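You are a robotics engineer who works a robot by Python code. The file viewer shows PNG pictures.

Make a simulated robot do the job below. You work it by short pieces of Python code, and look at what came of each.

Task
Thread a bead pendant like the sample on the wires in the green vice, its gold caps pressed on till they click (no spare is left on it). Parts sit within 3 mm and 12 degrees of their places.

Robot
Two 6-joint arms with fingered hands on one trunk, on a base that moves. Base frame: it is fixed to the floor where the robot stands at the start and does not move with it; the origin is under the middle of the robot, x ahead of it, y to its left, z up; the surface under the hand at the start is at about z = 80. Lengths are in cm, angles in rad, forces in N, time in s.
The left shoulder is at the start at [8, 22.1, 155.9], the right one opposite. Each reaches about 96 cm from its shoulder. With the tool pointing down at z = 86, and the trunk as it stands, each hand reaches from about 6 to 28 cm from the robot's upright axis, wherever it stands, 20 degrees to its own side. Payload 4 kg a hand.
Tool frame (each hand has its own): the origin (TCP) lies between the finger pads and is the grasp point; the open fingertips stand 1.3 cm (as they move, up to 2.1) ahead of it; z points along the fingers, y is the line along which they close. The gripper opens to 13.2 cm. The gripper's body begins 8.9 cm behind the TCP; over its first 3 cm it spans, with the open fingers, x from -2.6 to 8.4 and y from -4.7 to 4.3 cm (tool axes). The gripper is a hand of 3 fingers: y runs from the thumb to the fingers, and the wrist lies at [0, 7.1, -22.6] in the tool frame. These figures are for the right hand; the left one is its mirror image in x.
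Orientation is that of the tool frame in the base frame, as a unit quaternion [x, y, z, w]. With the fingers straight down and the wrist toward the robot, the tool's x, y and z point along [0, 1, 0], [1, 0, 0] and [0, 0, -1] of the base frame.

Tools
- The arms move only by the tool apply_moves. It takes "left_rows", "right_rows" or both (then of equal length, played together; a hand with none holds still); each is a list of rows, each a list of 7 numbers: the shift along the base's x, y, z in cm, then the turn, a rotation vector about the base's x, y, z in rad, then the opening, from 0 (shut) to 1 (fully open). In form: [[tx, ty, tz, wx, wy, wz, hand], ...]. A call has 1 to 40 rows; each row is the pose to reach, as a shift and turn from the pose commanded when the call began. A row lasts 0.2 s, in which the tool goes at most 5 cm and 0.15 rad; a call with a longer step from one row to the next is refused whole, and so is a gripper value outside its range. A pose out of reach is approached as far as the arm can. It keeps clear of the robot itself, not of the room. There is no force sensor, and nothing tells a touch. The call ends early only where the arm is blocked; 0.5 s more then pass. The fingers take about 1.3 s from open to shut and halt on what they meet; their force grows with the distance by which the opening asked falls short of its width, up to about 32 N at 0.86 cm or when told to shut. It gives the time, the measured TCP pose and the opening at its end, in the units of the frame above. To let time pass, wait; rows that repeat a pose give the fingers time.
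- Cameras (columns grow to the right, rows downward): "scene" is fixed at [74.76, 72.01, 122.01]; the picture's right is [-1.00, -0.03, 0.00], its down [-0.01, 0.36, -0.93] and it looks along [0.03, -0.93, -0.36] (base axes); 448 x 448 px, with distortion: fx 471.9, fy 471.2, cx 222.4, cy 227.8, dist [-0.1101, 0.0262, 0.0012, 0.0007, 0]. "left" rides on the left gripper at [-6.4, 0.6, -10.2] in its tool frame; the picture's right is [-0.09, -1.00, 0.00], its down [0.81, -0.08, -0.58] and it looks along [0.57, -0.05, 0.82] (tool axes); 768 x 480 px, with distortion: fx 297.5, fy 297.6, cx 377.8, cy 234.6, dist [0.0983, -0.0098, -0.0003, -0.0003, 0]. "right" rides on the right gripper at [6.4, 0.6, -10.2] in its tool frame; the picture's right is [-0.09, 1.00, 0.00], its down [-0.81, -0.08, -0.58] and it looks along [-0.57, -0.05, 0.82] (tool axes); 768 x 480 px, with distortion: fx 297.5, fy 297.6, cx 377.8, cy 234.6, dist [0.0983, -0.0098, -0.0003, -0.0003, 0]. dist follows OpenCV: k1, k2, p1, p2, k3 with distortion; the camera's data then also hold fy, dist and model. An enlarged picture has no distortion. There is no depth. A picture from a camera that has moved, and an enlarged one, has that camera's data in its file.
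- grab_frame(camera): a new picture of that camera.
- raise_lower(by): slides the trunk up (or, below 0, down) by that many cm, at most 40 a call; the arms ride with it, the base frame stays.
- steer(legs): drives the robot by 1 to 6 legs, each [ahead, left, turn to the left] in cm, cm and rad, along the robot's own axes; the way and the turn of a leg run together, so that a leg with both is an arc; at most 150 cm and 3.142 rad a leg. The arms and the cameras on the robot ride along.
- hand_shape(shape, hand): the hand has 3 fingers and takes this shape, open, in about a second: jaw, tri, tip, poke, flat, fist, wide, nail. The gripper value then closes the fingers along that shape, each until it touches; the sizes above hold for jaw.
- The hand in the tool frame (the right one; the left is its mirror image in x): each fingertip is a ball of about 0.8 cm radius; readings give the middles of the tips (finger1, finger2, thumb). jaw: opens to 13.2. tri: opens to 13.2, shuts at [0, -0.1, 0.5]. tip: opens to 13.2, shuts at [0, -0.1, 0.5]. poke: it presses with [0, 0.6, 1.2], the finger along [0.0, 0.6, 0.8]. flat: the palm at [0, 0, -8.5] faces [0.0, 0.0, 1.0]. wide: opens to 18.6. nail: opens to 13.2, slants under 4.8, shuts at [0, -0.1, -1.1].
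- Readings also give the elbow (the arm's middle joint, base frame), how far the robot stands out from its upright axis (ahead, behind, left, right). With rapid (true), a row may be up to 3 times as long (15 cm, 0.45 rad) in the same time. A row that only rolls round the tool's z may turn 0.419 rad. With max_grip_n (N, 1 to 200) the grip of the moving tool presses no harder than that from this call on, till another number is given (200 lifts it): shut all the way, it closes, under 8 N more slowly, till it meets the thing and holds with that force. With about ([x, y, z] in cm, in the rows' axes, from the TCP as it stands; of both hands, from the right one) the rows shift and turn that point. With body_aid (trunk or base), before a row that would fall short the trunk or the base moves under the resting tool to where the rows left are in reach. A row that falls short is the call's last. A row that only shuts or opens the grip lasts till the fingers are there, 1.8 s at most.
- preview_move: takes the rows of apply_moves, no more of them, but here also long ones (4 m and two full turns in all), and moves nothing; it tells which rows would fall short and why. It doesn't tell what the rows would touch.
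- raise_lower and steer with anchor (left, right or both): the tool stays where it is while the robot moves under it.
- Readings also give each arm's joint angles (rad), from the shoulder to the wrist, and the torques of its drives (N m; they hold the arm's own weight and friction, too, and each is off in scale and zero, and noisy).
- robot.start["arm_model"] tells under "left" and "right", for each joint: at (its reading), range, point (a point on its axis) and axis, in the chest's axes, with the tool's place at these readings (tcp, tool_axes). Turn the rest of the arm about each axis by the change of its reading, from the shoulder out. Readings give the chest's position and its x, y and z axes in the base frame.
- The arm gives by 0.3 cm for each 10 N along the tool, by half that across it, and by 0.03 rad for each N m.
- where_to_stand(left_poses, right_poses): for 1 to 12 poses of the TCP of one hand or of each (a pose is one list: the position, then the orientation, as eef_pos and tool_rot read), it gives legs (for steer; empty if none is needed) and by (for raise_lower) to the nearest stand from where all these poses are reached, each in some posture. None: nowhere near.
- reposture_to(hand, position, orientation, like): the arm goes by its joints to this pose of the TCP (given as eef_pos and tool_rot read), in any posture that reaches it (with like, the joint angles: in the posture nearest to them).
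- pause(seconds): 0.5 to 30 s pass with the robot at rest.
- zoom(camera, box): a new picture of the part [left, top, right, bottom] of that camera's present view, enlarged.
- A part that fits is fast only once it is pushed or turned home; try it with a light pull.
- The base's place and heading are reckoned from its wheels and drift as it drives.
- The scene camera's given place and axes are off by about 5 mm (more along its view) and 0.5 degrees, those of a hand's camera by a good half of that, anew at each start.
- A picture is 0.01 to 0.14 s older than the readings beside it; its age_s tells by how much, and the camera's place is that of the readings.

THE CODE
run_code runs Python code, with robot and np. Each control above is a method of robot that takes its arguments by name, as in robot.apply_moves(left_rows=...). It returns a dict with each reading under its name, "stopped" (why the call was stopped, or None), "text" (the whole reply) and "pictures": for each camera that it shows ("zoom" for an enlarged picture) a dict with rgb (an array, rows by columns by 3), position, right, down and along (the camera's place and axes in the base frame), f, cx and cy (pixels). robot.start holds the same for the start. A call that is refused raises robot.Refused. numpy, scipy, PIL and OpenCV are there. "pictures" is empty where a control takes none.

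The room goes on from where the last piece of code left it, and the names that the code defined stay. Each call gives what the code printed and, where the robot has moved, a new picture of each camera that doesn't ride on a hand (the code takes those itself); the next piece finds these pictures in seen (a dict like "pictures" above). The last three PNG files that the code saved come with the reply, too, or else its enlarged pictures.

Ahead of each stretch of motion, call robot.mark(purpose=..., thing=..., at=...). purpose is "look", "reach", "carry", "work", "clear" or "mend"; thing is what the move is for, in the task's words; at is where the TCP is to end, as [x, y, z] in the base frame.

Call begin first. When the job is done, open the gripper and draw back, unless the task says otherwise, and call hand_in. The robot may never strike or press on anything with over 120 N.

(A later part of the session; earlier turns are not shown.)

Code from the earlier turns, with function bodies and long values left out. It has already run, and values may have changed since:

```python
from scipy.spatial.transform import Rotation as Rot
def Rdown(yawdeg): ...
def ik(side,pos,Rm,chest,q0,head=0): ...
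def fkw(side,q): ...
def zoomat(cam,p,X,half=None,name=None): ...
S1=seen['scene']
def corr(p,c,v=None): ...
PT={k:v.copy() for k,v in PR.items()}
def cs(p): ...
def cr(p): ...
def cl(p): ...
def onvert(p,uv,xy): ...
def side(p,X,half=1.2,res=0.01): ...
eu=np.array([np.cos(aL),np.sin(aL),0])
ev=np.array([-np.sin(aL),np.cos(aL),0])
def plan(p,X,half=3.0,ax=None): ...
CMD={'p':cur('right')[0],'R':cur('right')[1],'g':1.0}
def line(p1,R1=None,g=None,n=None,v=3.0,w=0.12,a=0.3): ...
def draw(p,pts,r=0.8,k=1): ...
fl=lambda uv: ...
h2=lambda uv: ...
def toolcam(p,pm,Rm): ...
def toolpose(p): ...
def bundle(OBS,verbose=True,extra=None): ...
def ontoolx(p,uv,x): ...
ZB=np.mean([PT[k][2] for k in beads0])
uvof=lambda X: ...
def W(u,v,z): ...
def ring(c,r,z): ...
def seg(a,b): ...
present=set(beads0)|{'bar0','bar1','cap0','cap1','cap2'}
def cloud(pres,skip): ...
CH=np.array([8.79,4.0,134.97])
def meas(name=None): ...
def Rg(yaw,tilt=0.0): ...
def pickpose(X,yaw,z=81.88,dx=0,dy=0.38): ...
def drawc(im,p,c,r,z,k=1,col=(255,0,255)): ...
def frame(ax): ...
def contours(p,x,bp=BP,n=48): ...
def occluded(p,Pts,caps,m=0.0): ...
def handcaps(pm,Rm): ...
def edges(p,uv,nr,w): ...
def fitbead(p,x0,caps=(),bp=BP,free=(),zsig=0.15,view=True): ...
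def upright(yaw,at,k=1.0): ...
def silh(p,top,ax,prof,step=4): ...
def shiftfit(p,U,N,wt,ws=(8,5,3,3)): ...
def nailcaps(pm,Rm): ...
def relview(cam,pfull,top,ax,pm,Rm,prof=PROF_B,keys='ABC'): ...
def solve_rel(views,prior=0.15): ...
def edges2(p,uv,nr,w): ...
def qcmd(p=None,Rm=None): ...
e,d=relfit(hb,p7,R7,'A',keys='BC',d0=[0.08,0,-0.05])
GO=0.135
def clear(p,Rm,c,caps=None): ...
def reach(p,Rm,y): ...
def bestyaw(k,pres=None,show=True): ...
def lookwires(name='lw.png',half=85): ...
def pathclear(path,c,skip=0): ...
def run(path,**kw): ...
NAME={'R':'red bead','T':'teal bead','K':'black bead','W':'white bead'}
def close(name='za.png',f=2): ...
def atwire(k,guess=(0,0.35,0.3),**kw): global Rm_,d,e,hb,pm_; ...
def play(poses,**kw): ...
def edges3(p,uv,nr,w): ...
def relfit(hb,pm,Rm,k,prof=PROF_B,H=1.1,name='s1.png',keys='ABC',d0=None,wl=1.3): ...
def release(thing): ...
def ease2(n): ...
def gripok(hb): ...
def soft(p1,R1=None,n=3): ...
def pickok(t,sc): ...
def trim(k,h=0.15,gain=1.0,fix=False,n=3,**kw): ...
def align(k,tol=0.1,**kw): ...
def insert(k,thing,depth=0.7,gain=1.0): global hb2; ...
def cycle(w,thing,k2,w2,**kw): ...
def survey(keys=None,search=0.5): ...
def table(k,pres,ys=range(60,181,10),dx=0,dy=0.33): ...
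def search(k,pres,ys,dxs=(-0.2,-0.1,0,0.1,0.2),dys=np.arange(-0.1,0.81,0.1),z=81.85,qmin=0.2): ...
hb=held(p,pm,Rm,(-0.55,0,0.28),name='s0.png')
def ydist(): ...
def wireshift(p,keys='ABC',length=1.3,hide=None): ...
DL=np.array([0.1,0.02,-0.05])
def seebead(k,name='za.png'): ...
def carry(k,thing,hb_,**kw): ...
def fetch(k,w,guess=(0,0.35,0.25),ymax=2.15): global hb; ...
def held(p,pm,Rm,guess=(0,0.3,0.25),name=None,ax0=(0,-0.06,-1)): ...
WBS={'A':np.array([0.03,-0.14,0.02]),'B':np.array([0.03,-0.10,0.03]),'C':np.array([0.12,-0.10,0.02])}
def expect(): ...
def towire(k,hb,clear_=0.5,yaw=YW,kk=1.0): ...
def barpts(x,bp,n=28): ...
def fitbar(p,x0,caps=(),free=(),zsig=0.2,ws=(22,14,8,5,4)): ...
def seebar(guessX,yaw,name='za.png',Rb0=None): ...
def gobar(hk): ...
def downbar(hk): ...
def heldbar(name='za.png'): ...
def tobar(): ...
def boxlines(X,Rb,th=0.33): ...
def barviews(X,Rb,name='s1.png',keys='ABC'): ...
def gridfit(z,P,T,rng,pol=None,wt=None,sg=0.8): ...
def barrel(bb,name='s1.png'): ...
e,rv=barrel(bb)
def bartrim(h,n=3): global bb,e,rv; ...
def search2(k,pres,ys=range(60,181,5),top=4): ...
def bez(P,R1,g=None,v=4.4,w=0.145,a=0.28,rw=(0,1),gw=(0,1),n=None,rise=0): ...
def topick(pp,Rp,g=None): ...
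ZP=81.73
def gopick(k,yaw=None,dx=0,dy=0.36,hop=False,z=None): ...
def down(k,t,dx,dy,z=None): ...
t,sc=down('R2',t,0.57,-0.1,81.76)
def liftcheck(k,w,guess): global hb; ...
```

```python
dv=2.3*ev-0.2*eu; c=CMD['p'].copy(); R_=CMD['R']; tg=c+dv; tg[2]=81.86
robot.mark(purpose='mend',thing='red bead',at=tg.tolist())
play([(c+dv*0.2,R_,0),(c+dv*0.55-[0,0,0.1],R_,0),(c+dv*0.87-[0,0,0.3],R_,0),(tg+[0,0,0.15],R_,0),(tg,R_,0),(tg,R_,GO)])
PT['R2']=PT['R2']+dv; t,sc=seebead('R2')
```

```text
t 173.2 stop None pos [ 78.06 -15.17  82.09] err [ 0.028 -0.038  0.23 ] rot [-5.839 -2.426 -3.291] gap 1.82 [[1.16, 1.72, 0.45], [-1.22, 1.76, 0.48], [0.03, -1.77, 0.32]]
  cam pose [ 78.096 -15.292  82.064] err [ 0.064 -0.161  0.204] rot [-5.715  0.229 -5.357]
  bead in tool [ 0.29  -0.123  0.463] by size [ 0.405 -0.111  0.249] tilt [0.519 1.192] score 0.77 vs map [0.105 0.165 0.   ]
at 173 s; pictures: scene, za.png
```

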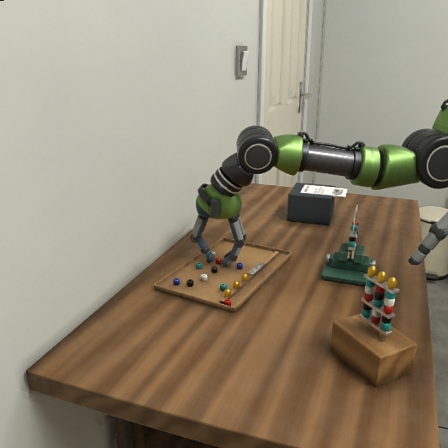

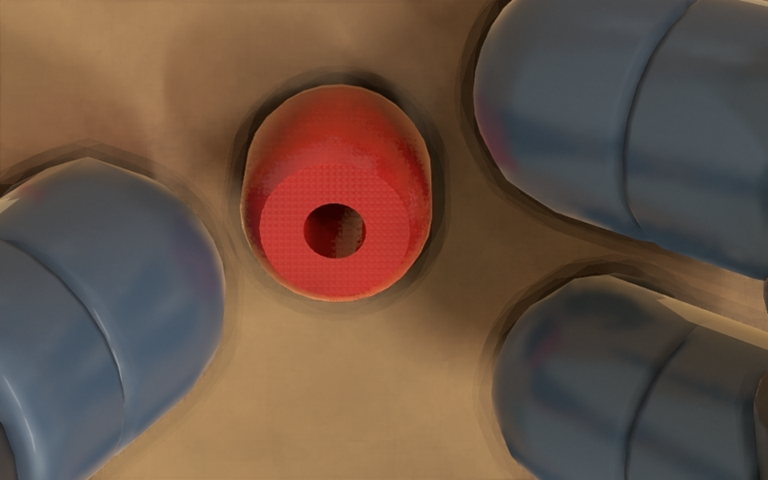

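```python
robot.mark(purpose='reach',thing='red bead',at=CMD['p'].tolist())
t,sc=down('R2',t,0.0,0.33,81.72)
if pickok(t,sc): fetch('R2','C')
```

```text
t 174.9 stop None pos [ 78.4  -15.57  81.85] err [-0.026 -0.032  0.13 ] rot [-5.839 -2.426 -3.291] gap 1.91 [[1.16, 1.72, 0.45], [-1.22, 1.76, 0.48], [0.03, -1.77, 0.32]]
  cam pose [ 78.454 -15.674  81.819] err [ 0.028 -0.136  0.099] rot [-3.817 -2.042 -6.182]
  bead in tool [-0.049  0.249  0.216] by size [0.034 0.252 0.075] tilt [0.195 0.858] score 0.81 vs map [0.145 0.175 0.   ]
t 175.7 stop None pos [ 78.44 -15.57  81.87] err [ 0.014 -0.032  0.15 ] rot [-8.665 -2.23  -4.803] gap 0.49 [[1.17, 0.98, 0.48], [-1.25, 0.95, 0.44], [0.01, -1.11, 0.4]]
  cam pose [ 78.494 -15.688  81.84 ] err [ 0.068 -0.149  0.12 ] rot [-4.149 -3.913 -6.226]
  held top [0.073 0.262 0.087] axis [ 0.012 -0.043 -0.999] bottom [0.06  0.309 1.186] world tilt deg [ 2.101 -0.812]
  ydist 2.08
t 177.9 stop None pos [ 78.31 -15.73  82.54] err [-0.116 -0.192  0.02 ] rot [-7.155 -0.918 -4.803] gap 0.55 [[1.17, 0.98, 0.48], [-1.25, 0.95, 0.44], [0.01, -1.11, 0.4]]
  cam pose [ 78.312 -15.785  82.664] err [-0.114 -0.247  0.144] rot [-4.213 -0.242 -3.972]
  held top [0.015 0.283 0.157] axis [ 0.036 -0.04  -0.999] bottom [-0.025  0.326  1.256] world tilt deg [ 1.958 -2.128]
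  ydist 2.08
  rows 14 wire clr [2.365 1.97  1.544 1.325 1.284]
t 181.0 stop None pos [ 52.42 -11.31  95.82] err [-0.109 -0.158  0.168] rot [-2.672 -4.13  -0.37 ] gap 0.56 [[1.17, 0.98, 0.48], [-1.25, 0.95, 0.44], [0.01, -1.11, 0.4]]
  cam pose [ 52.41  -11.231  95.871] err [-0.12  -0.079  0.219] rot [-1.783 -0.73   0.202]
  held top [0.008 0.278 0.166] axis [ 0.046 -0.075 -0.996] bottom [-0.043  0.36   1.262] world tilt deg [ 1.683 -1.085]
  delta [ 0.113 -0.117 -0.093] bottom-tip [-0.152 -0.07   0.598] n [19, 35] wire shift [11.   0.5]
  bias [-0.005 -0.198  0.126]
at 181 s; pictures: scene, za.png, s0.png, s1.png
```

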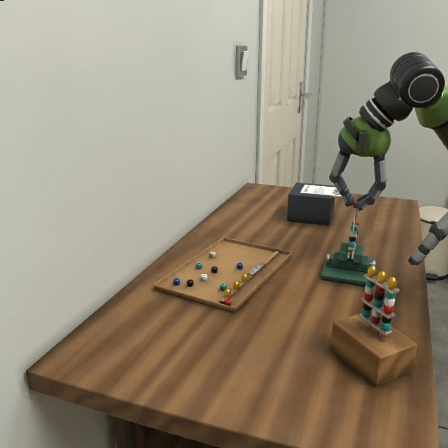

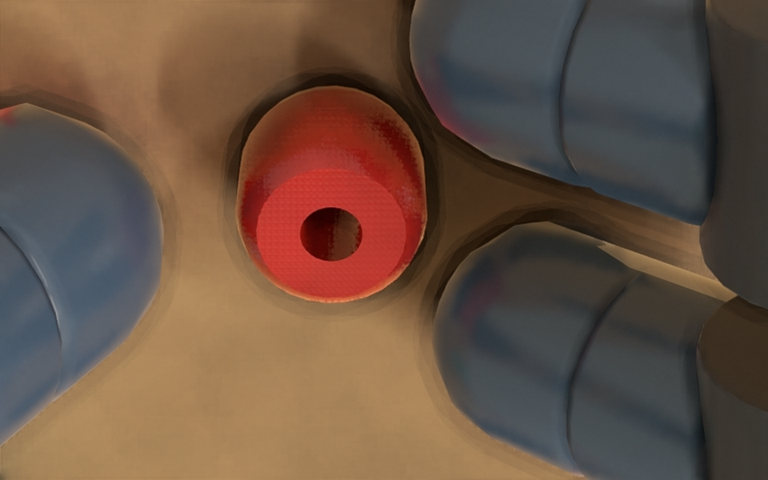

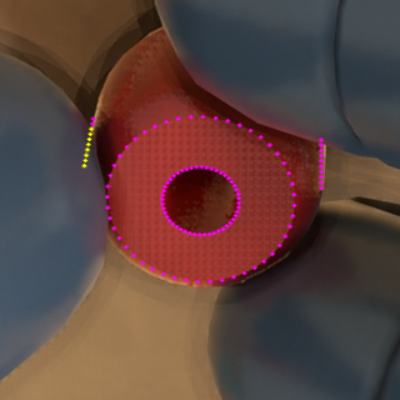

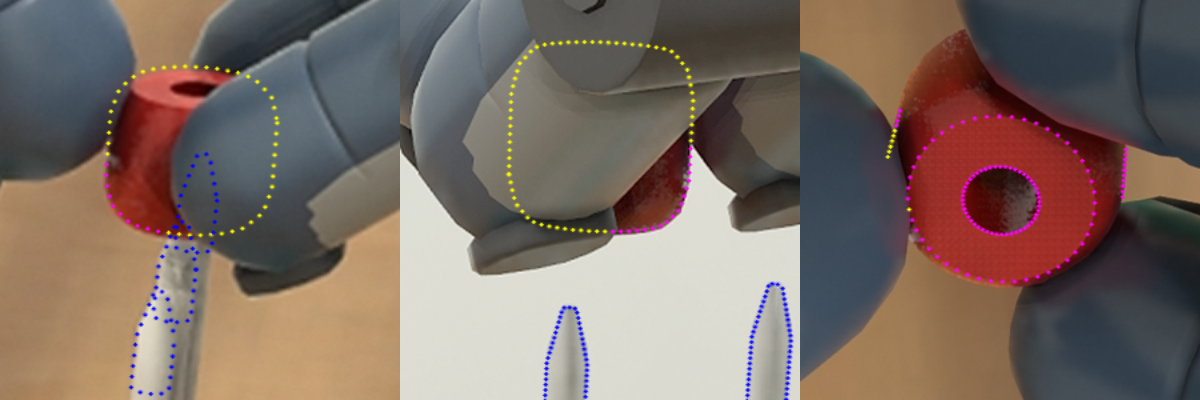

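```python
WBS['C']=np.array([0.10,-0.12,0.04])
cycle('C','red bead','K3','B')
```

```text
t 181.9 stop None pos [ 52.53 -11.15  95.38] err [-0.099 -0.029  0.195] rot [-2.672 -4.13  -0.37 ] gap 0.56 [[1.17, 0.98, 0.48], [-1.25, 0.95, 0.44], [0.01, -1.11, 0.4]]
  cam pose [ 52.697 -11.124  95.234] err [ 0.069 -0.003  0.049] rot [-1.488 -1.13   1.453]
  held top [0.018 0.279 0.151] axis [ 0.034 -0.073 -0.997] bottom [-0.02   0.359  1.247] world tilt deg [ 1.761 -0.419]
  delta [-0.    -0.12   0.011] bottom-tip [0.016 0.012 0.079] n [19, 35] wire shift [10.75  0.5 ]
  bias [ 0.07  -0.126  0.059]
  asked [0.099 0.031] got [0.168 0.082]
t 183.0 stop None pos [ 52.54 -11.4   94.42] err [-0.057 -0.264  0.014] rot [-2.672 -4.13  -0.37 ] gap 0.56 [[1.17, 0.98, 0.48], [-1.25, 0.95, 0.44], [0.01, -1.11, 0.4]]
  cam pose [ 52.605 -11.31   94.411] err [ 0.008 -0.174  0.005] rot [-0.471 -1.782 -0.604]
  held top [0.015 0.29  0.142] axis [ 0.065 -0.083 -0.994] bottom [-0.057  0.381  1.236] world tilt deg [ 1.709 -2.354]
  moved in grip 0.013 ok True
t 184.2 stop None pos [ 52.56 -11.43  94.41] err [-0.037 -0.294  0.004] rot [-2.672 -4.13  -0.37 ] gap 1.85 [[1.2, 1.59, 0.49], [-1.16, 1.67, 0.46], [0.03, -1.8, 0.42]]
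K3 yaw 125 clear 0.48
  rows 15 wire clr 0.8700395216424357 tray clr [3.125 1.539 0.706 0.433 0.401 0.402]
t 187.5 stop None pos [ 78.94 -11.7   81.75] err [-0.058 -0.065  0.02 ] rot [-3.816 -1.203 -3.425] gap 1.87 [[1.19, 1.66, 0.49], [-1.16, 1.67, 0.46], [-0.04, -1.71, 0.29]]
  cam pose [ 78.972 -11.769  81.864] err [-0.025 -0.134  0.134] rot [-3.14  -0.785  0.71 ]
  bead in tool [-0.098  0.377  0.258] by size [0.006 0.389 0.083] tilt [1.62  0.832] score 1.33 vs map [-0.005  0.045  0.   ]
t 188.4 stop None pos [ 78.96 -11.74  81.77] err [-0.038 -0.105  0.04 ] rot [-3.214 -3.111 -3.425] gap 0.46 [[1.17, 0.95, 0.58], [-1.22, 1.14, 0.54], [-0.04, -1.17, 0.39]]
  cam pose [ 78.99  -11.802  81.888] err [-0.008 -0.168  0.158] rot [-3.501 -1.535  0.701]
  held top [0.024 0.301 0.179] axis [-0.006 -0.044 -0.999] bottom [0.031 0.349 1.278] world tilt deg [ 1.647 -1.663]
  ydist 2.22
t 190.0 stop None pos [ 78.87 -11.84  82.57] err [-0.128 -0.205  0.04 ] rot [-3.212 -3.109  0.391] gap 0.37 [[1.17, 0.95, 0.58], [-1.22, 1.01, 0.47], [-0.02, -1.04, 0.34]]
  cam pose [ 78.979 -11.891  82.613] err [-0.019 -0.256  0.083] rot [-3.536 -2.495  0.976]
  held top [0.069 0.33  0.1  ] axis [-0.039 -0.06  -0.997] bottom [0.112 0.396 1.197] world tilt deg [ 3.642 -1.332]
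  ydist 2.02
  rows 14 wire clr [2.08  1.75  1.329 1.101 1.059]
t 193.2 stop None pos [ 51.94 -13.02  95.9 ] err [-0.115 -0.103  0.325] rot [  0.755  -4.175 -10.447] gap 0.37 [[1.17, 0.95, 0.58], [-1.22, 1.01, 0.47], [-0.02, -1.04, 0.34]]
  cam pose [ 51.949 -13.045  95.736] err [-0.106 -0.129  0.162] rot [ 1.151 -0.225 -7.413]
  held top [0.001 0.331 0.21 ] axis [-0.014 -0.06  -0.998] bottom [0.017 0.396 1.308] world tilt deg [-0.47  -1.381]
  delta [ 0.134  0.042 -0.071] bottom-tip [0.007 0.12  0.434] n [23, 32] wire shift [11.   4.5]
  bias [ 0.03  -0.082  0.091]
at 193 s; pictures: scene, za.png, s0.png, s1.png
```

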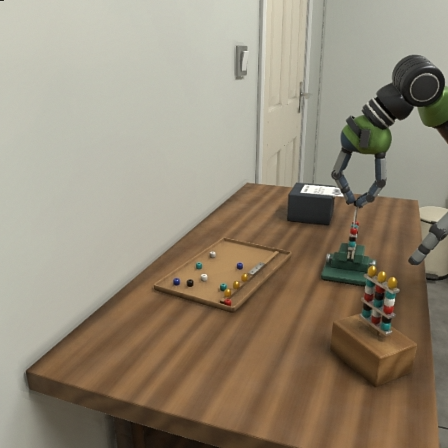

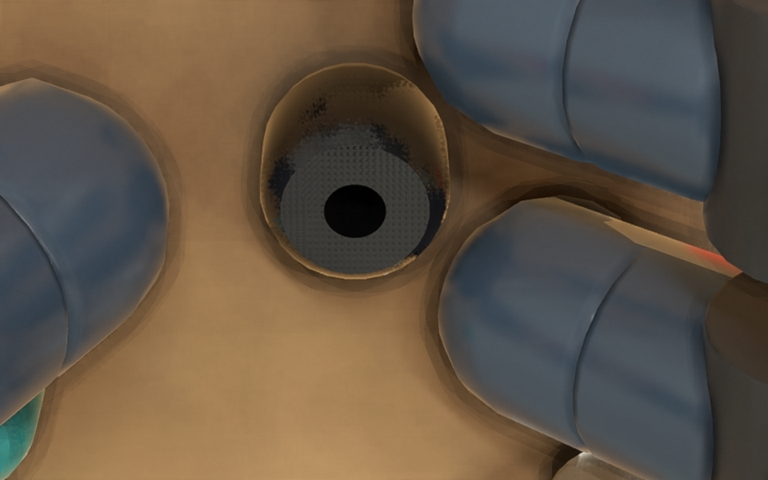

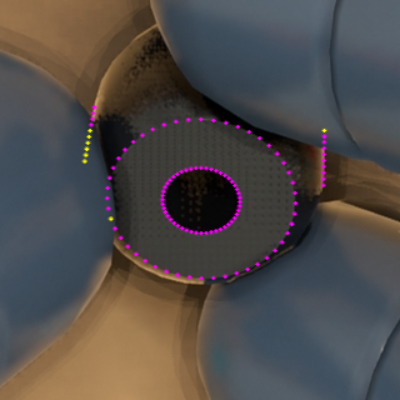

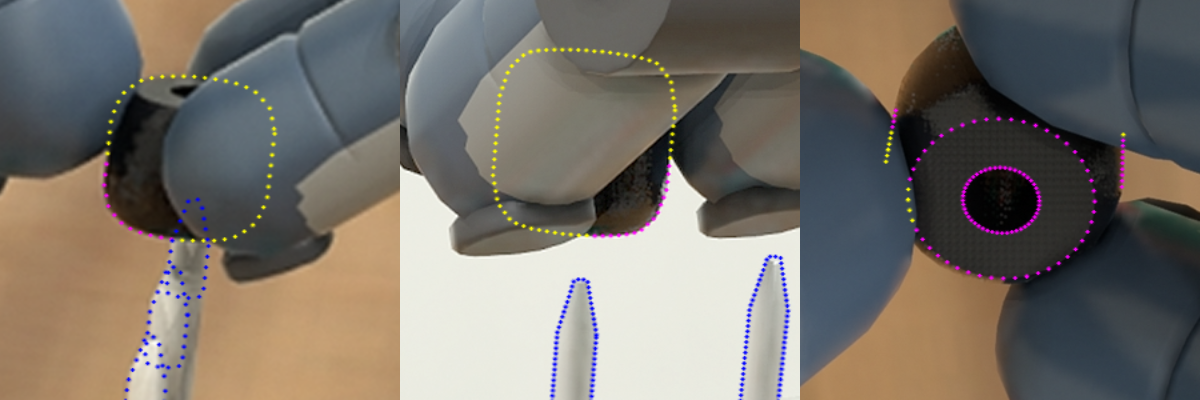

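```python
cycle('B','black bead','W2','A')
```

```text
t 194.0 stop None pos [ 51.98 -13.05  95.48] err [-0.053 -0.027  0.21 ] rot [  0.755  -4.175 -10.447] gap 0.37 [[1.17, 0.95, 0.58], [-1.22, 1.01, 0.47], [-0.02, -1.04, 0.34]]
  cam pose [ 51.963 -13.224  95.4  ] err [-0.07  -0.201  0.13 ] rot [-1.287 -2.858 -8.765]
  held top [0.    0.33  0.212] axis [-0.017 -0.055 -0.998] bottom [0.019 0.391 1.31 ] world tilt deg [-0.809 -1.028]
  delta [ 0.068  0.119 -0.054] bottom-tip [-0.038  0.011  0.112] n [21, 32] wire shift [10.25  4.5 ]
  bias [ 0.003 -0.081  0.075]
  asked [-0.022 -0.106] got [-0.044 -0.108]
t 195.1 stop None pos [ 51.88 -13.1   94.59] err [-0.162 -0.08   0.131] rot [  0.755  -4.175 -10.447] gap 0.37 [[1.17, 0.95, 0.58], [-1.22, 1.01, 0.47], [-0.02, -1.04, 0.34]]
  cam pose [ 52.045 -13.135  94.58 ] err [ 0.003 -0.115  0.121] rot [-0.273 -0.862 -9.013]
  held top [0.031 0.331 0.161] axis [-0.028 -0.042 -0.999] bottom [0.062 0.377 1.259] world tilt deg [-1.199 -0.219]
  moved in grip 0.005 ok True
t 196.2 stop None pos [ 51.88 -13.1   94.58] err [-0.162 -0.08   0.121] rot [  0.755  -4.175 -10.447] gap 1.72 [[1.22, 1.69, 0.5], [-1.2, 1.69, 0.53], [0.06, -1.77, 0.4]]
W2 yaw 160 clear 1.38
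  rows 16 wire clr 0.7264175982572845 tray clr [2.785 1.324 0.592 0.361 0.353 0.364]
t 199.7 stop None pos [80.74 -7.94 81.84] err [-0.227 -0.026  0.11 ] rot [-0.491 -2.787 -7.983] gap 1.74 [[1.21, 1.64, 0.47], [-1.2, 1.69, 0.53], [0.06, -1.77, 0.4]]
  cam pose [80.885 -8.037 81.849] err [-0.082 -0.124  0.119] rot [-0.66  -1.139 -6.984]
  bead in tool [-0.044  0.231  0.248] by size [0.036 0.244 0.105] tilt [0.539 1.   ] score 0.44 vs map [ 0.005 -0.015  0.   ]
t 200.5 stop None pos [80.82 -8.   82.06] err [-0.147 -0.086  0.33 ] rot [-0.491 -2.787 -7.983] gap 0.01 [[1.25, 0.9, 0.71], [-1.18, 0.88, 0.59], [0.02, -1.15, 0.44]]
  cam pose [80.874 -8.066 81.923] err [-0.093 -0.152  0.193] rot [-0.879 -2.783 -9.094]
  held top [-0.02   0.267  0.344] axis [ 0.045 -0.041 -0.998] bottom [-0.07   0.312  1.442] world tilt deg [ 1.113 -3.206]
  ydist 2.04
GRIP NOT OK
at 201 s; pictures: scene, lw.png, za.png, s0.png
```

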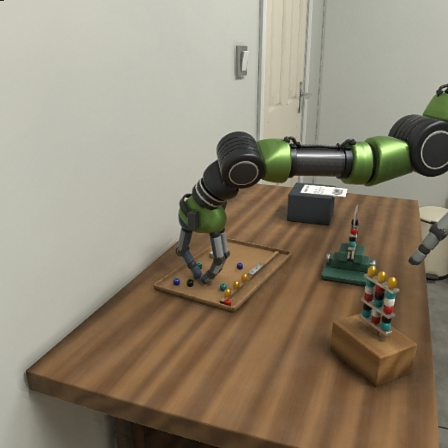

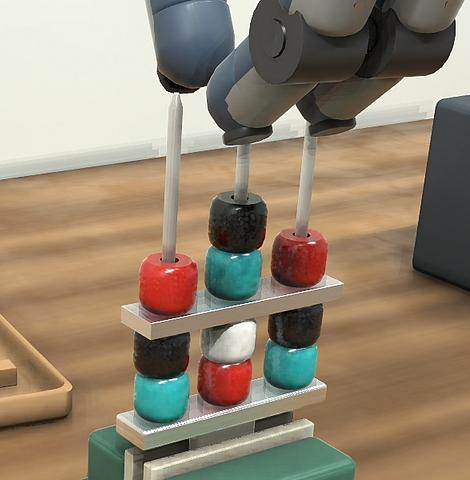

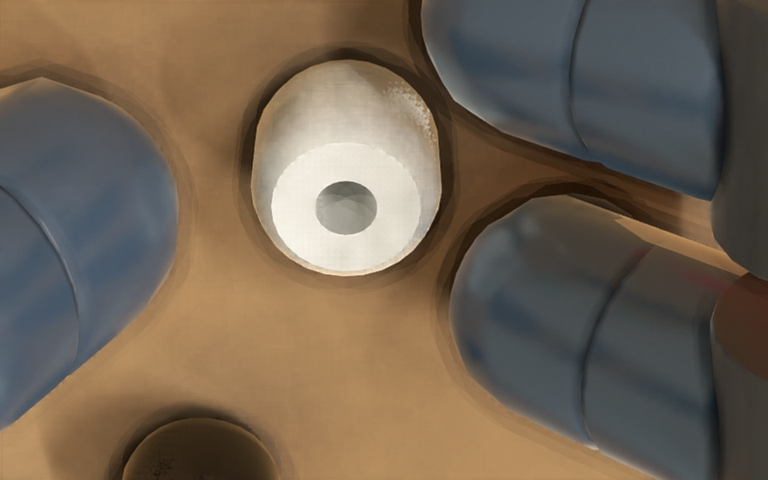

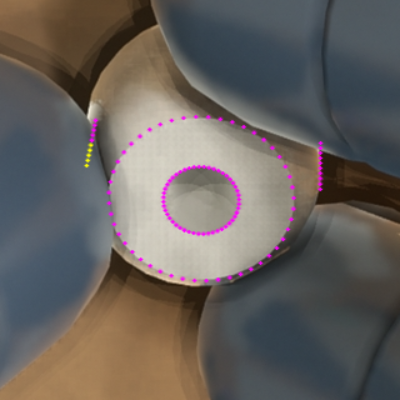

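```python
robot.mark(purpose='carry',thing='white bead',at=(PT['tA']+[0,0,1.8]).tolist()); c=CMD['p'].copy()
play([(c+[0,0,h],CMD['R'],0) for h in (0.1,0.2,0.3,0.45,0.65)]); p,pm,Rm=meas(); hb=held(p,pm,Rm,name='s0.png'); print('  ydist',round(ydist(),2))
zb=zoomat('scene',S1,pm+Rm@hb['top'],half=25,name='zb.png')
```

```text
t 202.0 stop None pos [80.93 -8.09 82.43] err [-0.037 -0.176  0.05 ] rot [-0.491 -2.787 -7.983] gap 0.27 [[1.28, 0.89, 0.49], [-1.18, 0.91, 0.59], [0.04, -1.1, 0.42]]
  cam pose [80.98  -8.14  82.369] err [ 0.013 -0.226 -0.011] rot [-0.567 -0.937 -8.289]
  held top [0.042 0.256 0.203] axis [ 0.01  -0.031 -0.999] bottom [0.031 0.29  1.302] world tilt deg [ 1.404 -1.135]
  ydist 2.0
at 202 s; pictures: scene, s0.png, zb.png
```

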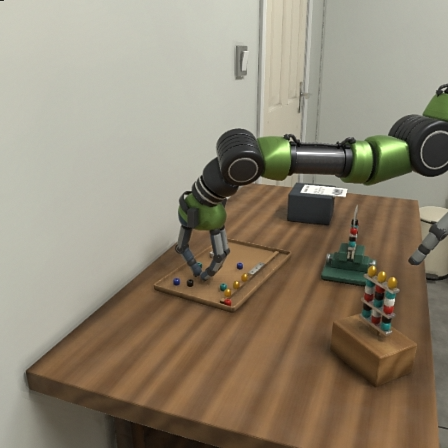

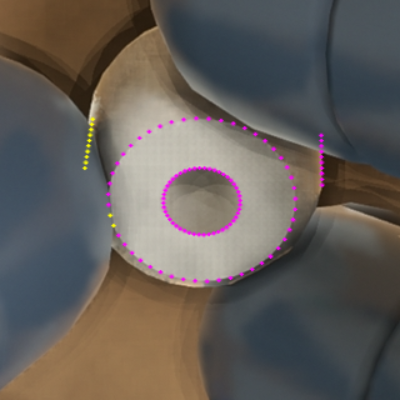

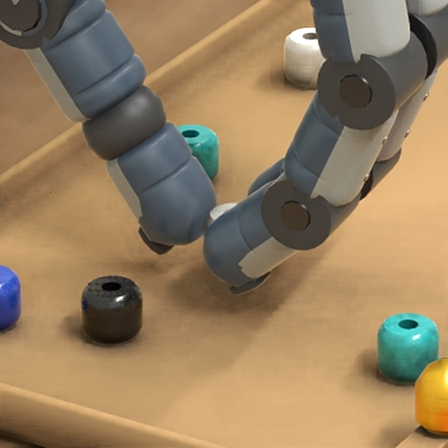

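```python
present.discard('W2'); carry('A','white bead',hb)
```

```text
rows 16 wire clr [2.088 1.757 1.393 1.215 1.182]
t 205.5 stop None pos [ 51.32 -14.85  95.55] err [-0.094 -0.166 -0.147] rot [-4.301 -5.864 -6.017] gap 0.29 [[1.28, 0.89, 0.49], [-1.18, 0.91, 0.59], [0.04, -1.1, 0.42]]
  cam pose [ 51.229 -14.852  95.628] err [-0.185 -0.168 -0.069] rot [-3.21  -2.531 -2.897]
  held top [0.046 0.256 0.199] axis [ 0.004 -0.027 -1.   ] bottom [0.042 0.286 1.298] world tilt deg [-0.231  0.61 ]
  delta [ 0.187  0.012 -0.09 ] bottom-tip [-0.024 -0.031  0.324] n [16, 26] wire shift [10.5  3. ]
  bias [ 0.005 -0.159 -0.16 ]
at 205 s; pictures: scene, s1.png
```

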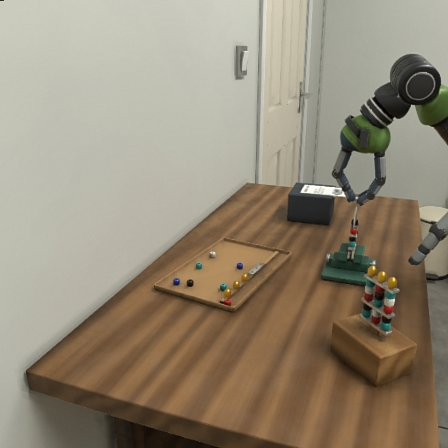

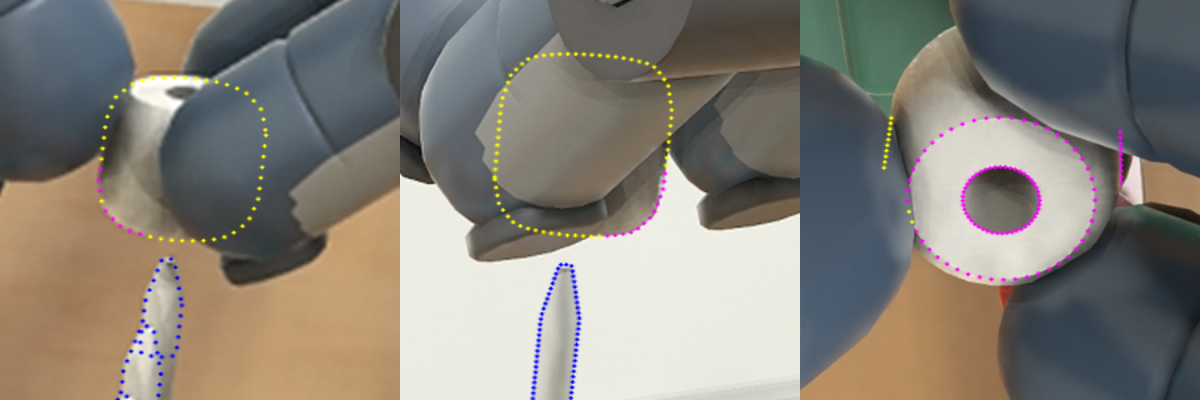

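```python
def align(k,tol=0.1,**kw):
    for i in range(4):
        if np.linalg.norm(e[:2])<tol and e[2]<0.3: return True
        if np.linalg.norm(e[:2])<0.06 and np.linalg.norm(expect()[:2])<0.06 and e[2]<0.55: return True
        if np.linalg.norm(d-DL)>0.32: print('FIT DOUBTFUL'); return False
        big=np.linalg.norm(e[:2])
        trim(k,0.13 if e[2]>0.3 else max(0.04,min(e[2],0.13) if big>0.16 else e[2]-0.08),gain=1.0,n=3 if e[2]>0.3 else 1,**kw)
    return np.linalg.norm(e[:2])<tol
def fetch(k,w,guess=(0,0.35,0.25),ymax=2.15):
    global hb
    hb=close('s0.png'); print('  ydist',round(ydist(),2))
    if not (hb['ax'][2]<-0.96 and hb['top'][2]<0.37): print('GRIP NOT OK'); return False
    robot.mark(purpose='carry',thing=NAME[k[0]],at=(PT['t'+w]+[0,0,1.8]).tolist()); c=CMD['p'].copy()
    play([(c+[0,0,h],CMD['R'],0) for h in (0.08,0.16,0.26,0.45,0.8)]); p,pm,Rm=meas(); hb=held(p,pm,Rm,guess,name='s0.png'); print('  ydist',round(ydist(),2))
    if 1.7<ydist()<ymax and hb['ax'][2]<-0.97 and hb['top'][2]<0.35:
        present.discard(k); return carry(w,NAME[k[0]],hb)
    print('HOLD NOT OK'); return False
table('W1',present,ys=range(76,96,3))
cycle('A','white bead','W1','C',yaw=82)
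```

```text
W1  0.36* 0.45  0.48  0.38  0.28  0.19  0.10 
t 206.5 stop None pos [ 51.39 -14.83  94.91] err [-0.036 -0.168  0.237] rot [-4.308 -5.829 -4.393] gap 0.29 [[1.28, 0.89, 0.49], [-1.18, 0.91, 0.59], [0.04, -1.1, 0.42]]
  cam pose [ 51.365 -14.91   94.858] err [-0.061 -0.247  0.185] rot [-3.405 -2.903 -4.984]
  held top [0.038 0.255 0.209] axis [ 0.008 -0.05  -0.999] bottom [0.03  0.31  1.308] world tilt deg [ 0.933 -0.037]
  moved in grip 0.0 ok True
t 207.5 stop None pos [ 51.41 -14.83  94.9 ] err [-0.016 -0.168  0.227] rot [-4.308 -5.829 -4.393] gap 1.92 [[1.18, 1.68, 0.53], [-1.25, 1.68, 0.48], [0.0, -1.81, 0.41]]
  rows 20 wire clr 0.7892082510716187 tray clr [1.292 0.71  0.434 0.388 0.389 0.401]
t 211.7 stop None pos [ 79.42 -19.    81.85] err [-0.088 -0.126  0.12 ] rot [-7.704  4.55  -6.552] gap 1.9 [[1.18, 1.68, 0.53], [-1.25, 1.68, 0.48], [0.0, -1.81, 0.41]]
  cam pose [ 79.552 -19.115  81.799] err [ 0.044 -0.241  0.069] rot [-6.558  3.38  -5.328]
  bead in tool [0.006 0.468 0.193] by size [0.074 0.471 0.068] tilt [ 1.251 -0.428] score 0.56 vs map [ 0.005 -0.025  0.   ]
t 212.6 stop None pos [ 79.43 -19.01  81.88] err [-0.078 -0.136  0.15 ] rot [-5.569  6.406 -4.557] gap 0.38 [[1.26, 0.97, 0.51], [-1.18, 0.99, 0.47], [-0.04, -1.09, 0.35]]
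  cam pose [ 79.568 -19.127  81.833] err [ 0.06  -0.254  0.103] rot [-7.061  2.813 -4.894]
  held top [0.084 0.219 0.057] axis [-0.034 -0.132 -0.991] bottom [0.121 0.364 1.147] world tilt deg [ 1.005 -7.417]
  ydist 2.07
t 214.1 stop None pos [ 79.45 -18.94  82.54] err [-0.058 -0.066  0.01 ] rot [-5.708  4.41  -6.552] gap 0.41 [[1.26, 0.97, 0.51], [-1.18, 0.99, 0.47], [-0.04, -1.09, 0.35]]
  cam pose [ 79.487 -18.92   82.538] err [-0.021 -0.046  0.008] rot [-5.026  4.799 -5.416]
  held top [0.085 0.209 0.041] axis [-0.022 -0.18  -0.983] bottom [0.11  0.407 1.123] world tilt deg [  0.038 -10.276]
  ydist 2.07
  rows 19 wire clr [1.643 1.38  1.194 1.118 1.104]
t 218.3 stop None pos [ 52.34 -11.02  95.61] err [-0.155  0.027  0.065] rot [-1.891 -4.255 -5.859] gap 0.4 [[1.26, 0.97, 0.51], [-1.18, 0.99, 0.47], [-0.04, -1.09, 0.35]]
  cam pose [ 52.464 -11.187  95.665] err [-0.031 -0.14   0.12 ] rot [-2.916 -4.843 -4.361]
  held top [0.013 0.21  0.143] axis [-0.009 -0.197 -0.98 ] bottom [0.023 0.426 1.221] world tilt deg [ 0.401 -0.829]
  delta [ 0.073  0.025 -0.151] bottom-tip [-0.025  0.088  0.329] n [21, 22] wire shift [10.25  4.  ]
  bias [ 0.049 -0.117 -0.032]
at 218 s; pictures: scene, za.png, s0.png, s1.png
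```

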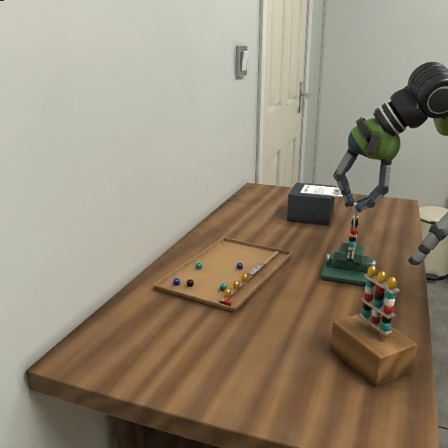

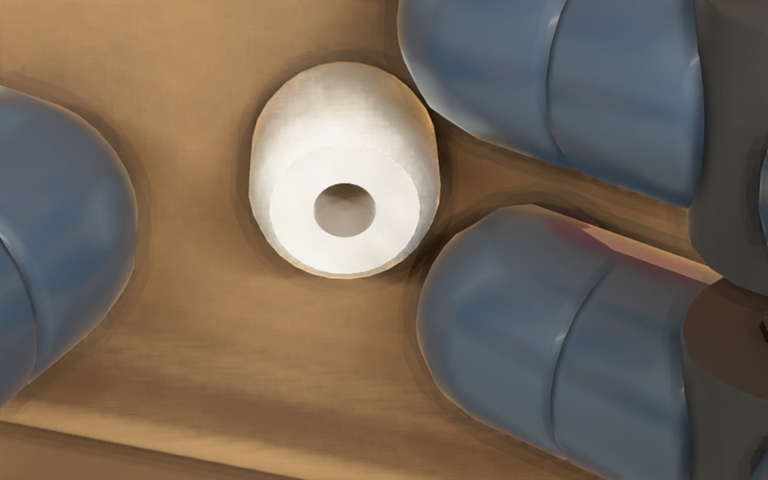

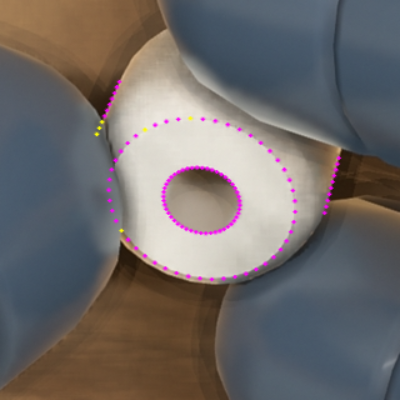

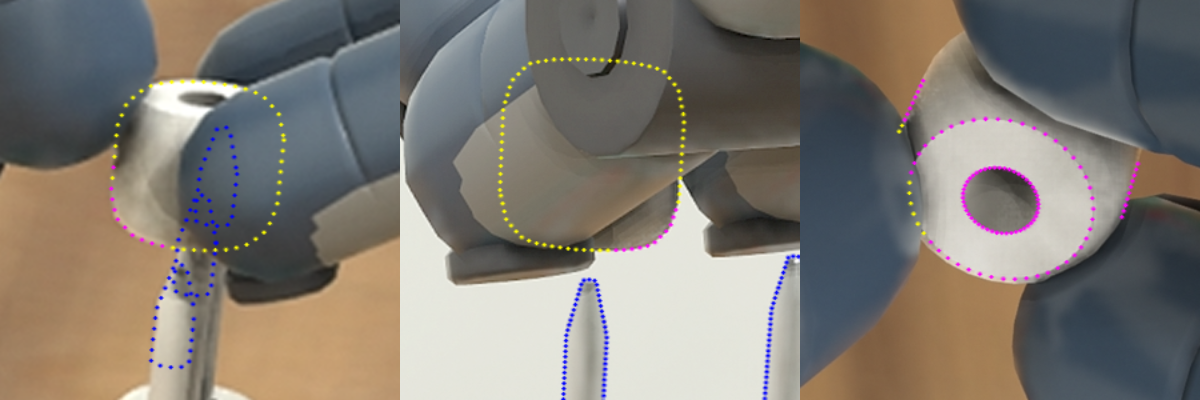

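```python
cycle('C','white bead',None,None)
ims=survey()
for dz in (0,-4,-6,-8):
    ch=CH+[0,0,dz]; out=[]
    for nm,(p,Rm),y in [('T4',pickpose(PT['T4'],95,81.75),95),('T5',pickpose(PT['T5'],60,81.75,0.3,0.25),60),('T5up',pickpose(PT['T5'],60,85,0.3,0.25),60),('wireA',(np.array([51.5,-14.7,95.8]),Rg(162)),162),('apex',(np.array([54,-14,98]),Rg(155)),155),('mid',(np.array([62,-10,96]),Rg(115)),115)]:
        q,e_,pts=ik('right',p,Rm,ch,[-0.2,0.5,0,1.1,-0.5,-1.3,-np.radians(y-20)]); out.append('%s el%.2f wr%.2f e%.1f ez%.0f'%(nm,q[3],q[5],e_,pts[3][2]))
    print(dz,' | '.join(out))
```

```text
t 219.0 stop None pos [ 52.33 -11.33  95.47] err [-0.164 -0.196  0.125] rot [-1.768 -4.391 -7.477] gap 0.4 [[1.26, 0.97, 0.51], [-1.18, 0.99, 0.47], [-0.04, -1.09, 0.35]]
  cam pose [ 52.311 -11.189  95.449] err [-0.183 -0.055  0.104] rot [-2.603 -0.971 -5.351]
  held top [0.036 0.213 0.104] axis [-0.024 -0.195 -0.981] bottom [0.063 0.427 1.183] world tilt deg [ 0.781 -0.006]
  delta [ 0.193 -0.04  -0.227] bottom-tip [-0.083 -0.015  0.076] n [21, 19] wire shift [10.25 11.  ]
  bias [ 0.011 -0.097 -0.123]
  asked [-0.001 -0.086] got [-0.058 -0.102]
t 220.1 stop None pos [ 52.51 -11.09  94.82] err [-0.023  0.018  0.251] rot [-3.193 -2.768 -4.831] gap 0.4 [[1.26, 0.97, 0.51], [-1.18, 0.99, 0.47], [-0.04, -1.09, 0.35]]
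  cam pose [ 52.49  -11.159  94.677] err [-0.043 -0.052  0.108] rot [-3.895 -2.062 -4.915]
  held top [0.011 0.207 0.147] axis [-0.018 -0.213 -0.977] bottom [0.031 0.441 1.222] world tilt deg [ 1.613 -0.629]
  moved in grip 0.005 ok True
t 221.3 stop None pos [ 52.51 -11.09  94.8 ] err [-0.023  0.018  0.231] rot [-3.193 -2.768 -4.831] gap 1.83 [[1.18, 1.68, 0.52], [-1.21, 1.66, 0.46], [-0.01, -1.74, 0.42]]
B1 [-0.015  0.005] 0.95 | B2 [-0.025  0.005] 1.05 | K4 [-0.005 -0.005] 1.56 | R4 [-0.005 -0.005] 1.09 | T4 [-0.015  0.005] 0.97 | T5 [-0.015  0.015] 1.1 | 
0 T4 el0.21 wr-1.36 e0.8 ez119 | T5 el0.21 wr-1.75 e1.5 ez119 | T5up el0.21 wr-1.81 e0.4 ez121 | wireA el2.39 wr-1.70 e0.0 ez97 | apex el2.33 wr-1.80 e0.0 ez98 | mid el1.89 wr-1.99 e0.0 ez101
-4 T4 el0.48 wr-1.53 e0.0 ez113 | T5 el0.21 wr-1.82 e0.2 ez117 | T5up el0.52 wr-2.01 e0.0 ez113 | wireA el2.45 wr-1.83 e0.0 ez94 | apex el2.38 wr-1.92 e0.0 ez95 | mid el1.94 wr-2.01 e1.7 ez97
-6 T4 el0.60 wr-1.60 e0.0 ez110 | T5 el0.43 wr-1.95 e0.0 ez112 | T5up el0.45 wr-2.01 e0.8 ez113 | wireA el2.47 wr-1.90 e0.0 ez92 | apex el2.40 wr-1.98 e0.0 ez93 | mid el1.96 wr-2.01 e2.7 ez96
-8 T4 el0.69 wr-1.65 e0.0 ez107 | T5 el0.50 wr-2.01 e0.3 ez110 | T5up el0.38 wr-2.01 e1.5 ez114 | wireA el2.49 wr-1.97 e0.0 ez90 | apex el2.41 wr-2.01 e0.8 ez91 | mid el1.98 wr-2.01 e3.7 ez94
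at 221 s; pictures: scene, s1.png, lw.png
```

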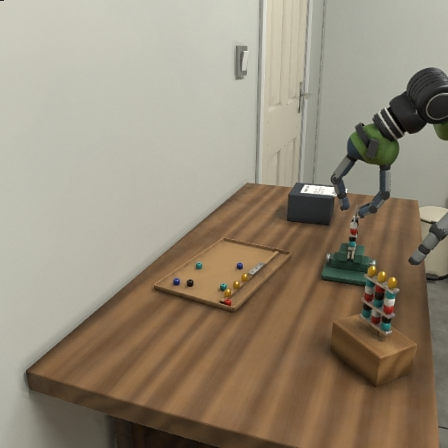

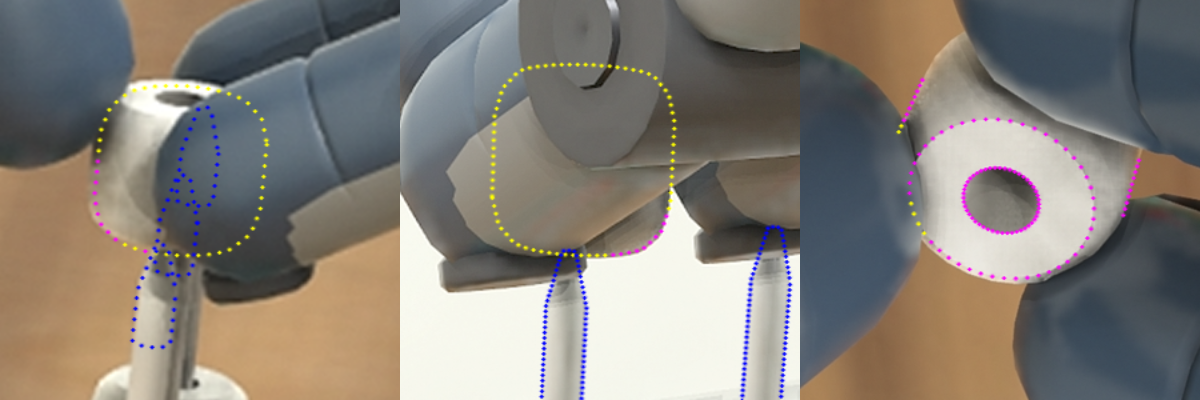

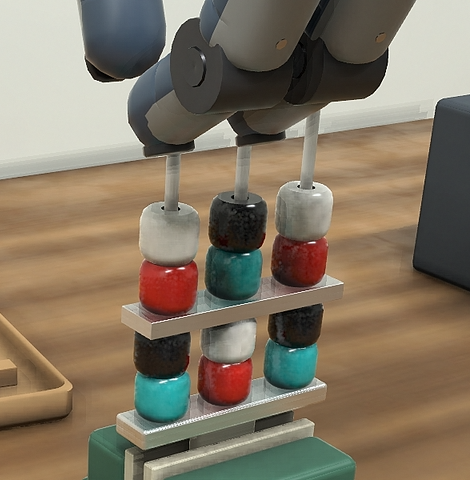

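```python
search('T4',present,[100,103,106,110,114],dxs=(-0.1,0,0.1),dys=np.arange(0.1,0.45,0.05),z=81.8)
def Rroll(yaw,th,side):
    ax=np.array([side*1.22,2.62,0]); ax/=np.linalg.norm(ax); return Rdown(yaw)@Rot.from_rotvec(ax*th).as_matrix()
c=np.vstack([cloud(present,'T5'),ring(PT['T5'],0.64,ZB-0.25),ring(PT['T5'],0.5,ZB)])
for yaw in (50,55,60,65,70):
    for th in (-0.15,-0.2,-0.25):
        Rm=Rroll(yaw,th,1); pp=np.r_[PT['T5'][:2],81.4]-Rm@[0.55,0.03,0.46]
        q,e_,_=ik('right',pp,Rm,CH,[-0.3,0.8,0,0.6,-0.5,-1.6,-0.8]); q2,e2,_=ik('right',pp+[0,0,4],Rm,CH,q)
        print(yaw,th,'f2 z',round((Rm@[-2.4,0,0])[2],2),'clr',round(clear(pp,Rm,c),2),'el %.2f wr %.2f e %.1f | up wr %.2f e %.1f'%(q[3],q[5],e_,q2[5],e2))
```

```text
T4 100 [ 0.38 -0.1   0.25] elbow 0.21 wrist -1.32 e 0.26
T4 103 [ 0.33 -0.1   0.2 ] elbow 0.24 wrist -1.30 e 0.00
T4 106 [ 0.29 -0.1   0.15] elbow 0.40 wrist -1.33 e 0.00
T4 110 [ 0.22 -0.1   0.1 ] elbow 0.51 wrist -1.32 e 0.00
T4 114 [ 0.13 -0.1   0.1 ] elbow 0.58 wrist -1.31 e 0.00
50 -0.15 f2 z 0.33 clr 0.28 el 0.30 wr -1.78 e 0.0 | up wr -1.99 e 0.0
50 -0.2 f2 z 0.43 clr 0.28 el 0.54 wr -1.86 e 0.0 | up wr -2.00 e 0.0
50 -0.25 f2 z 0.54 clr 0.28 el 0.66 wr -1.88 e 0.0 | up wr -2.00 e 0.0
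55 -0.15 f2 z 0.33 clr 0.28 el 0.45 wr -1.81 e 0.0 | up wr -1.97 e 0.0
55 -0.2 f2 z 0.43 clr 0.28 el 0.61 wr -1.85 e 0.0 | up wr -1.98 e 0.0
55 -0.25 f2 z 0.54 clr 0.28 el 0.72 wr -1.86 e 0.0 | up wr -1.98 e 0.0
60 -0.15 f2 z 0.33 clr 0.28 el 0.53 wr -1.81 e 0.0 | up wr -1.95 e 0.0
60 -0.2 f2 z 0.43 clr 0.28 el 0.67 wr -1.83 e 0.0 | up wr -1.95 e 0.0
60 -0.25 f2 z 0.54 clr 0.28 el 0.77 wr -1.84 e 0.0 | up wr -1.95 e 0.0
65 -0.15 f2 z 0.33 clr 0.15 el 0.60 wr -1.80 e 0.0 | up wr -1.93 e 0.0
65 -0.2 f2 z 0.43 clr 0.12 el 0.73 wr -1.81 e 0.0 | up wr -1.92 e 0.0
65 -0.25 f2 z 0.54 clr 0.08 el 0.82 wr -1.81 e 0.0 | up wr -1.92 e 0.0
70 -0.15 f2 z 0.33 clr -0.03 el 0.67 wr -1.78 e 0.0 | up wr -1.90 e 0.0
70 -0.2 f2 z 0.43 clr -0.06 el 0.78 wr -1.78 e 0.0 | up wr -1.89 e 0.0
70 -0.25 f2 z 0.54 clr -0.08 el 0.87 wr -1.78 e 0.0 | up wr -1.88 e 0.0
at 221 s; pictures: none, as the robot has not moved
```

```python
TB=np.array([-0.02,0.14,0])
t,sc=gopick('T4',107,dx=-0.08,dy=0.2)
if sc>0.35 and abs(t[0])<0.22 and abs(t[1]-0.3)<0.27: fetch('T4','A')
```

```text
rows 16 wire clr 0.8550541355773067 tray clr [2.762 1.311 0.551 0.255 0.223 0.223]
t 225.5 stop None pos [ 81.82 -13.18  81.8 ] err [-0.181 -0.007  0.07 ] rot [-4.549  3.366 -5.555] gap 1.83 [[1.18, 1.68, 0.52], [-1.21, 1.66, 0.46], [-0.01, -1.74, 0.42]]
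  cam pose [ 81.912 -13.296  81.843] err [-0.089 -0.123  0.113] rot [-4.351  1.751 -3.072]
  bead in tool [-0.118  0.104  0.239] by size [-0.038  0.113  0.098] tilt [1.122 0.003] score 0.61 vs map [-0.045 -0.065  0.   ]
t 226.3 stop None pos [ 81.87 -13.24  81.94] err [-0.131 -0.067  0.21 ] rot [-4.253  1.387 -5.555] gap 0.23 [[1.24, 0.92, 0.48], [-1.2, 1.1, 0.53], [0.1, -1.12, 0.39]]
  cam pose [ 81.99  -13.279  81.968] err [-0.011 -0.106  0.238] rot [-4.692  0.917 -3.007]
  held top [-0.012  0.313  0.196] axis [-0.033  0.056 -0.998] bottom [0.025 0.252 1.293] world tilt deg [0.971 3.879]
  ydist 2.13
t 227.9 stop None pos [ 81.99 -13.19  82.5 ] err [-0.011 -0.017 -0.03 ] rot [-4.253  1.387 -5.555] gap 0.16 [[1.24, 0.92, 0.48], [-1.2, 1.02, 0.65], [0.01, -1.01, 0.42]]
  cam pose [ 81.94  -13.228  82.518] err [-0.061 -0.054 -0.012] rot [-3.962  1.045 -3.888]
  held top [-0.04   0.317  0.227] axis [-0.047  0.02  -0.999] bottom [0.012 0.294 1.326] world tilt deg [2.317 2.13 ]
  ydist 1.98
  rows 16 wire clr [2.208 1.887 1.5   1.309 1.272]
t 231.9 stop None pos [ 51.39 -15.    95.83] err [-0.062 -0.203  0.124] rot [-4.075 -4.944 -1.72 ] gap 0.15 [[1.24, 0.92, 0.48], [-1.2, 1.02, 0.65], [0.01, -1.01, 0.42]]
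  cam pose [ 51.38  -14.97   95.931] err [-0.072 -0.173  0.225] rot [-4.757 -3.125 -2.382]
  held top [-0.047  0.331  0.247] axis [-0.058  0.021 -0.998] bottom [0.018 0.309 1.345] world tilt deg [0.008 0.882]
  delta [ 0.078 -0.018 -0.16 ] bottom-tip [-0.035 -0.057  0.526] n [20, 26] wire shift [10.5  3.5]
  bias [ 0.01  -0.197  0.064]
at 232 s; pictures: scene, za.png, s0.png, s1.png
```

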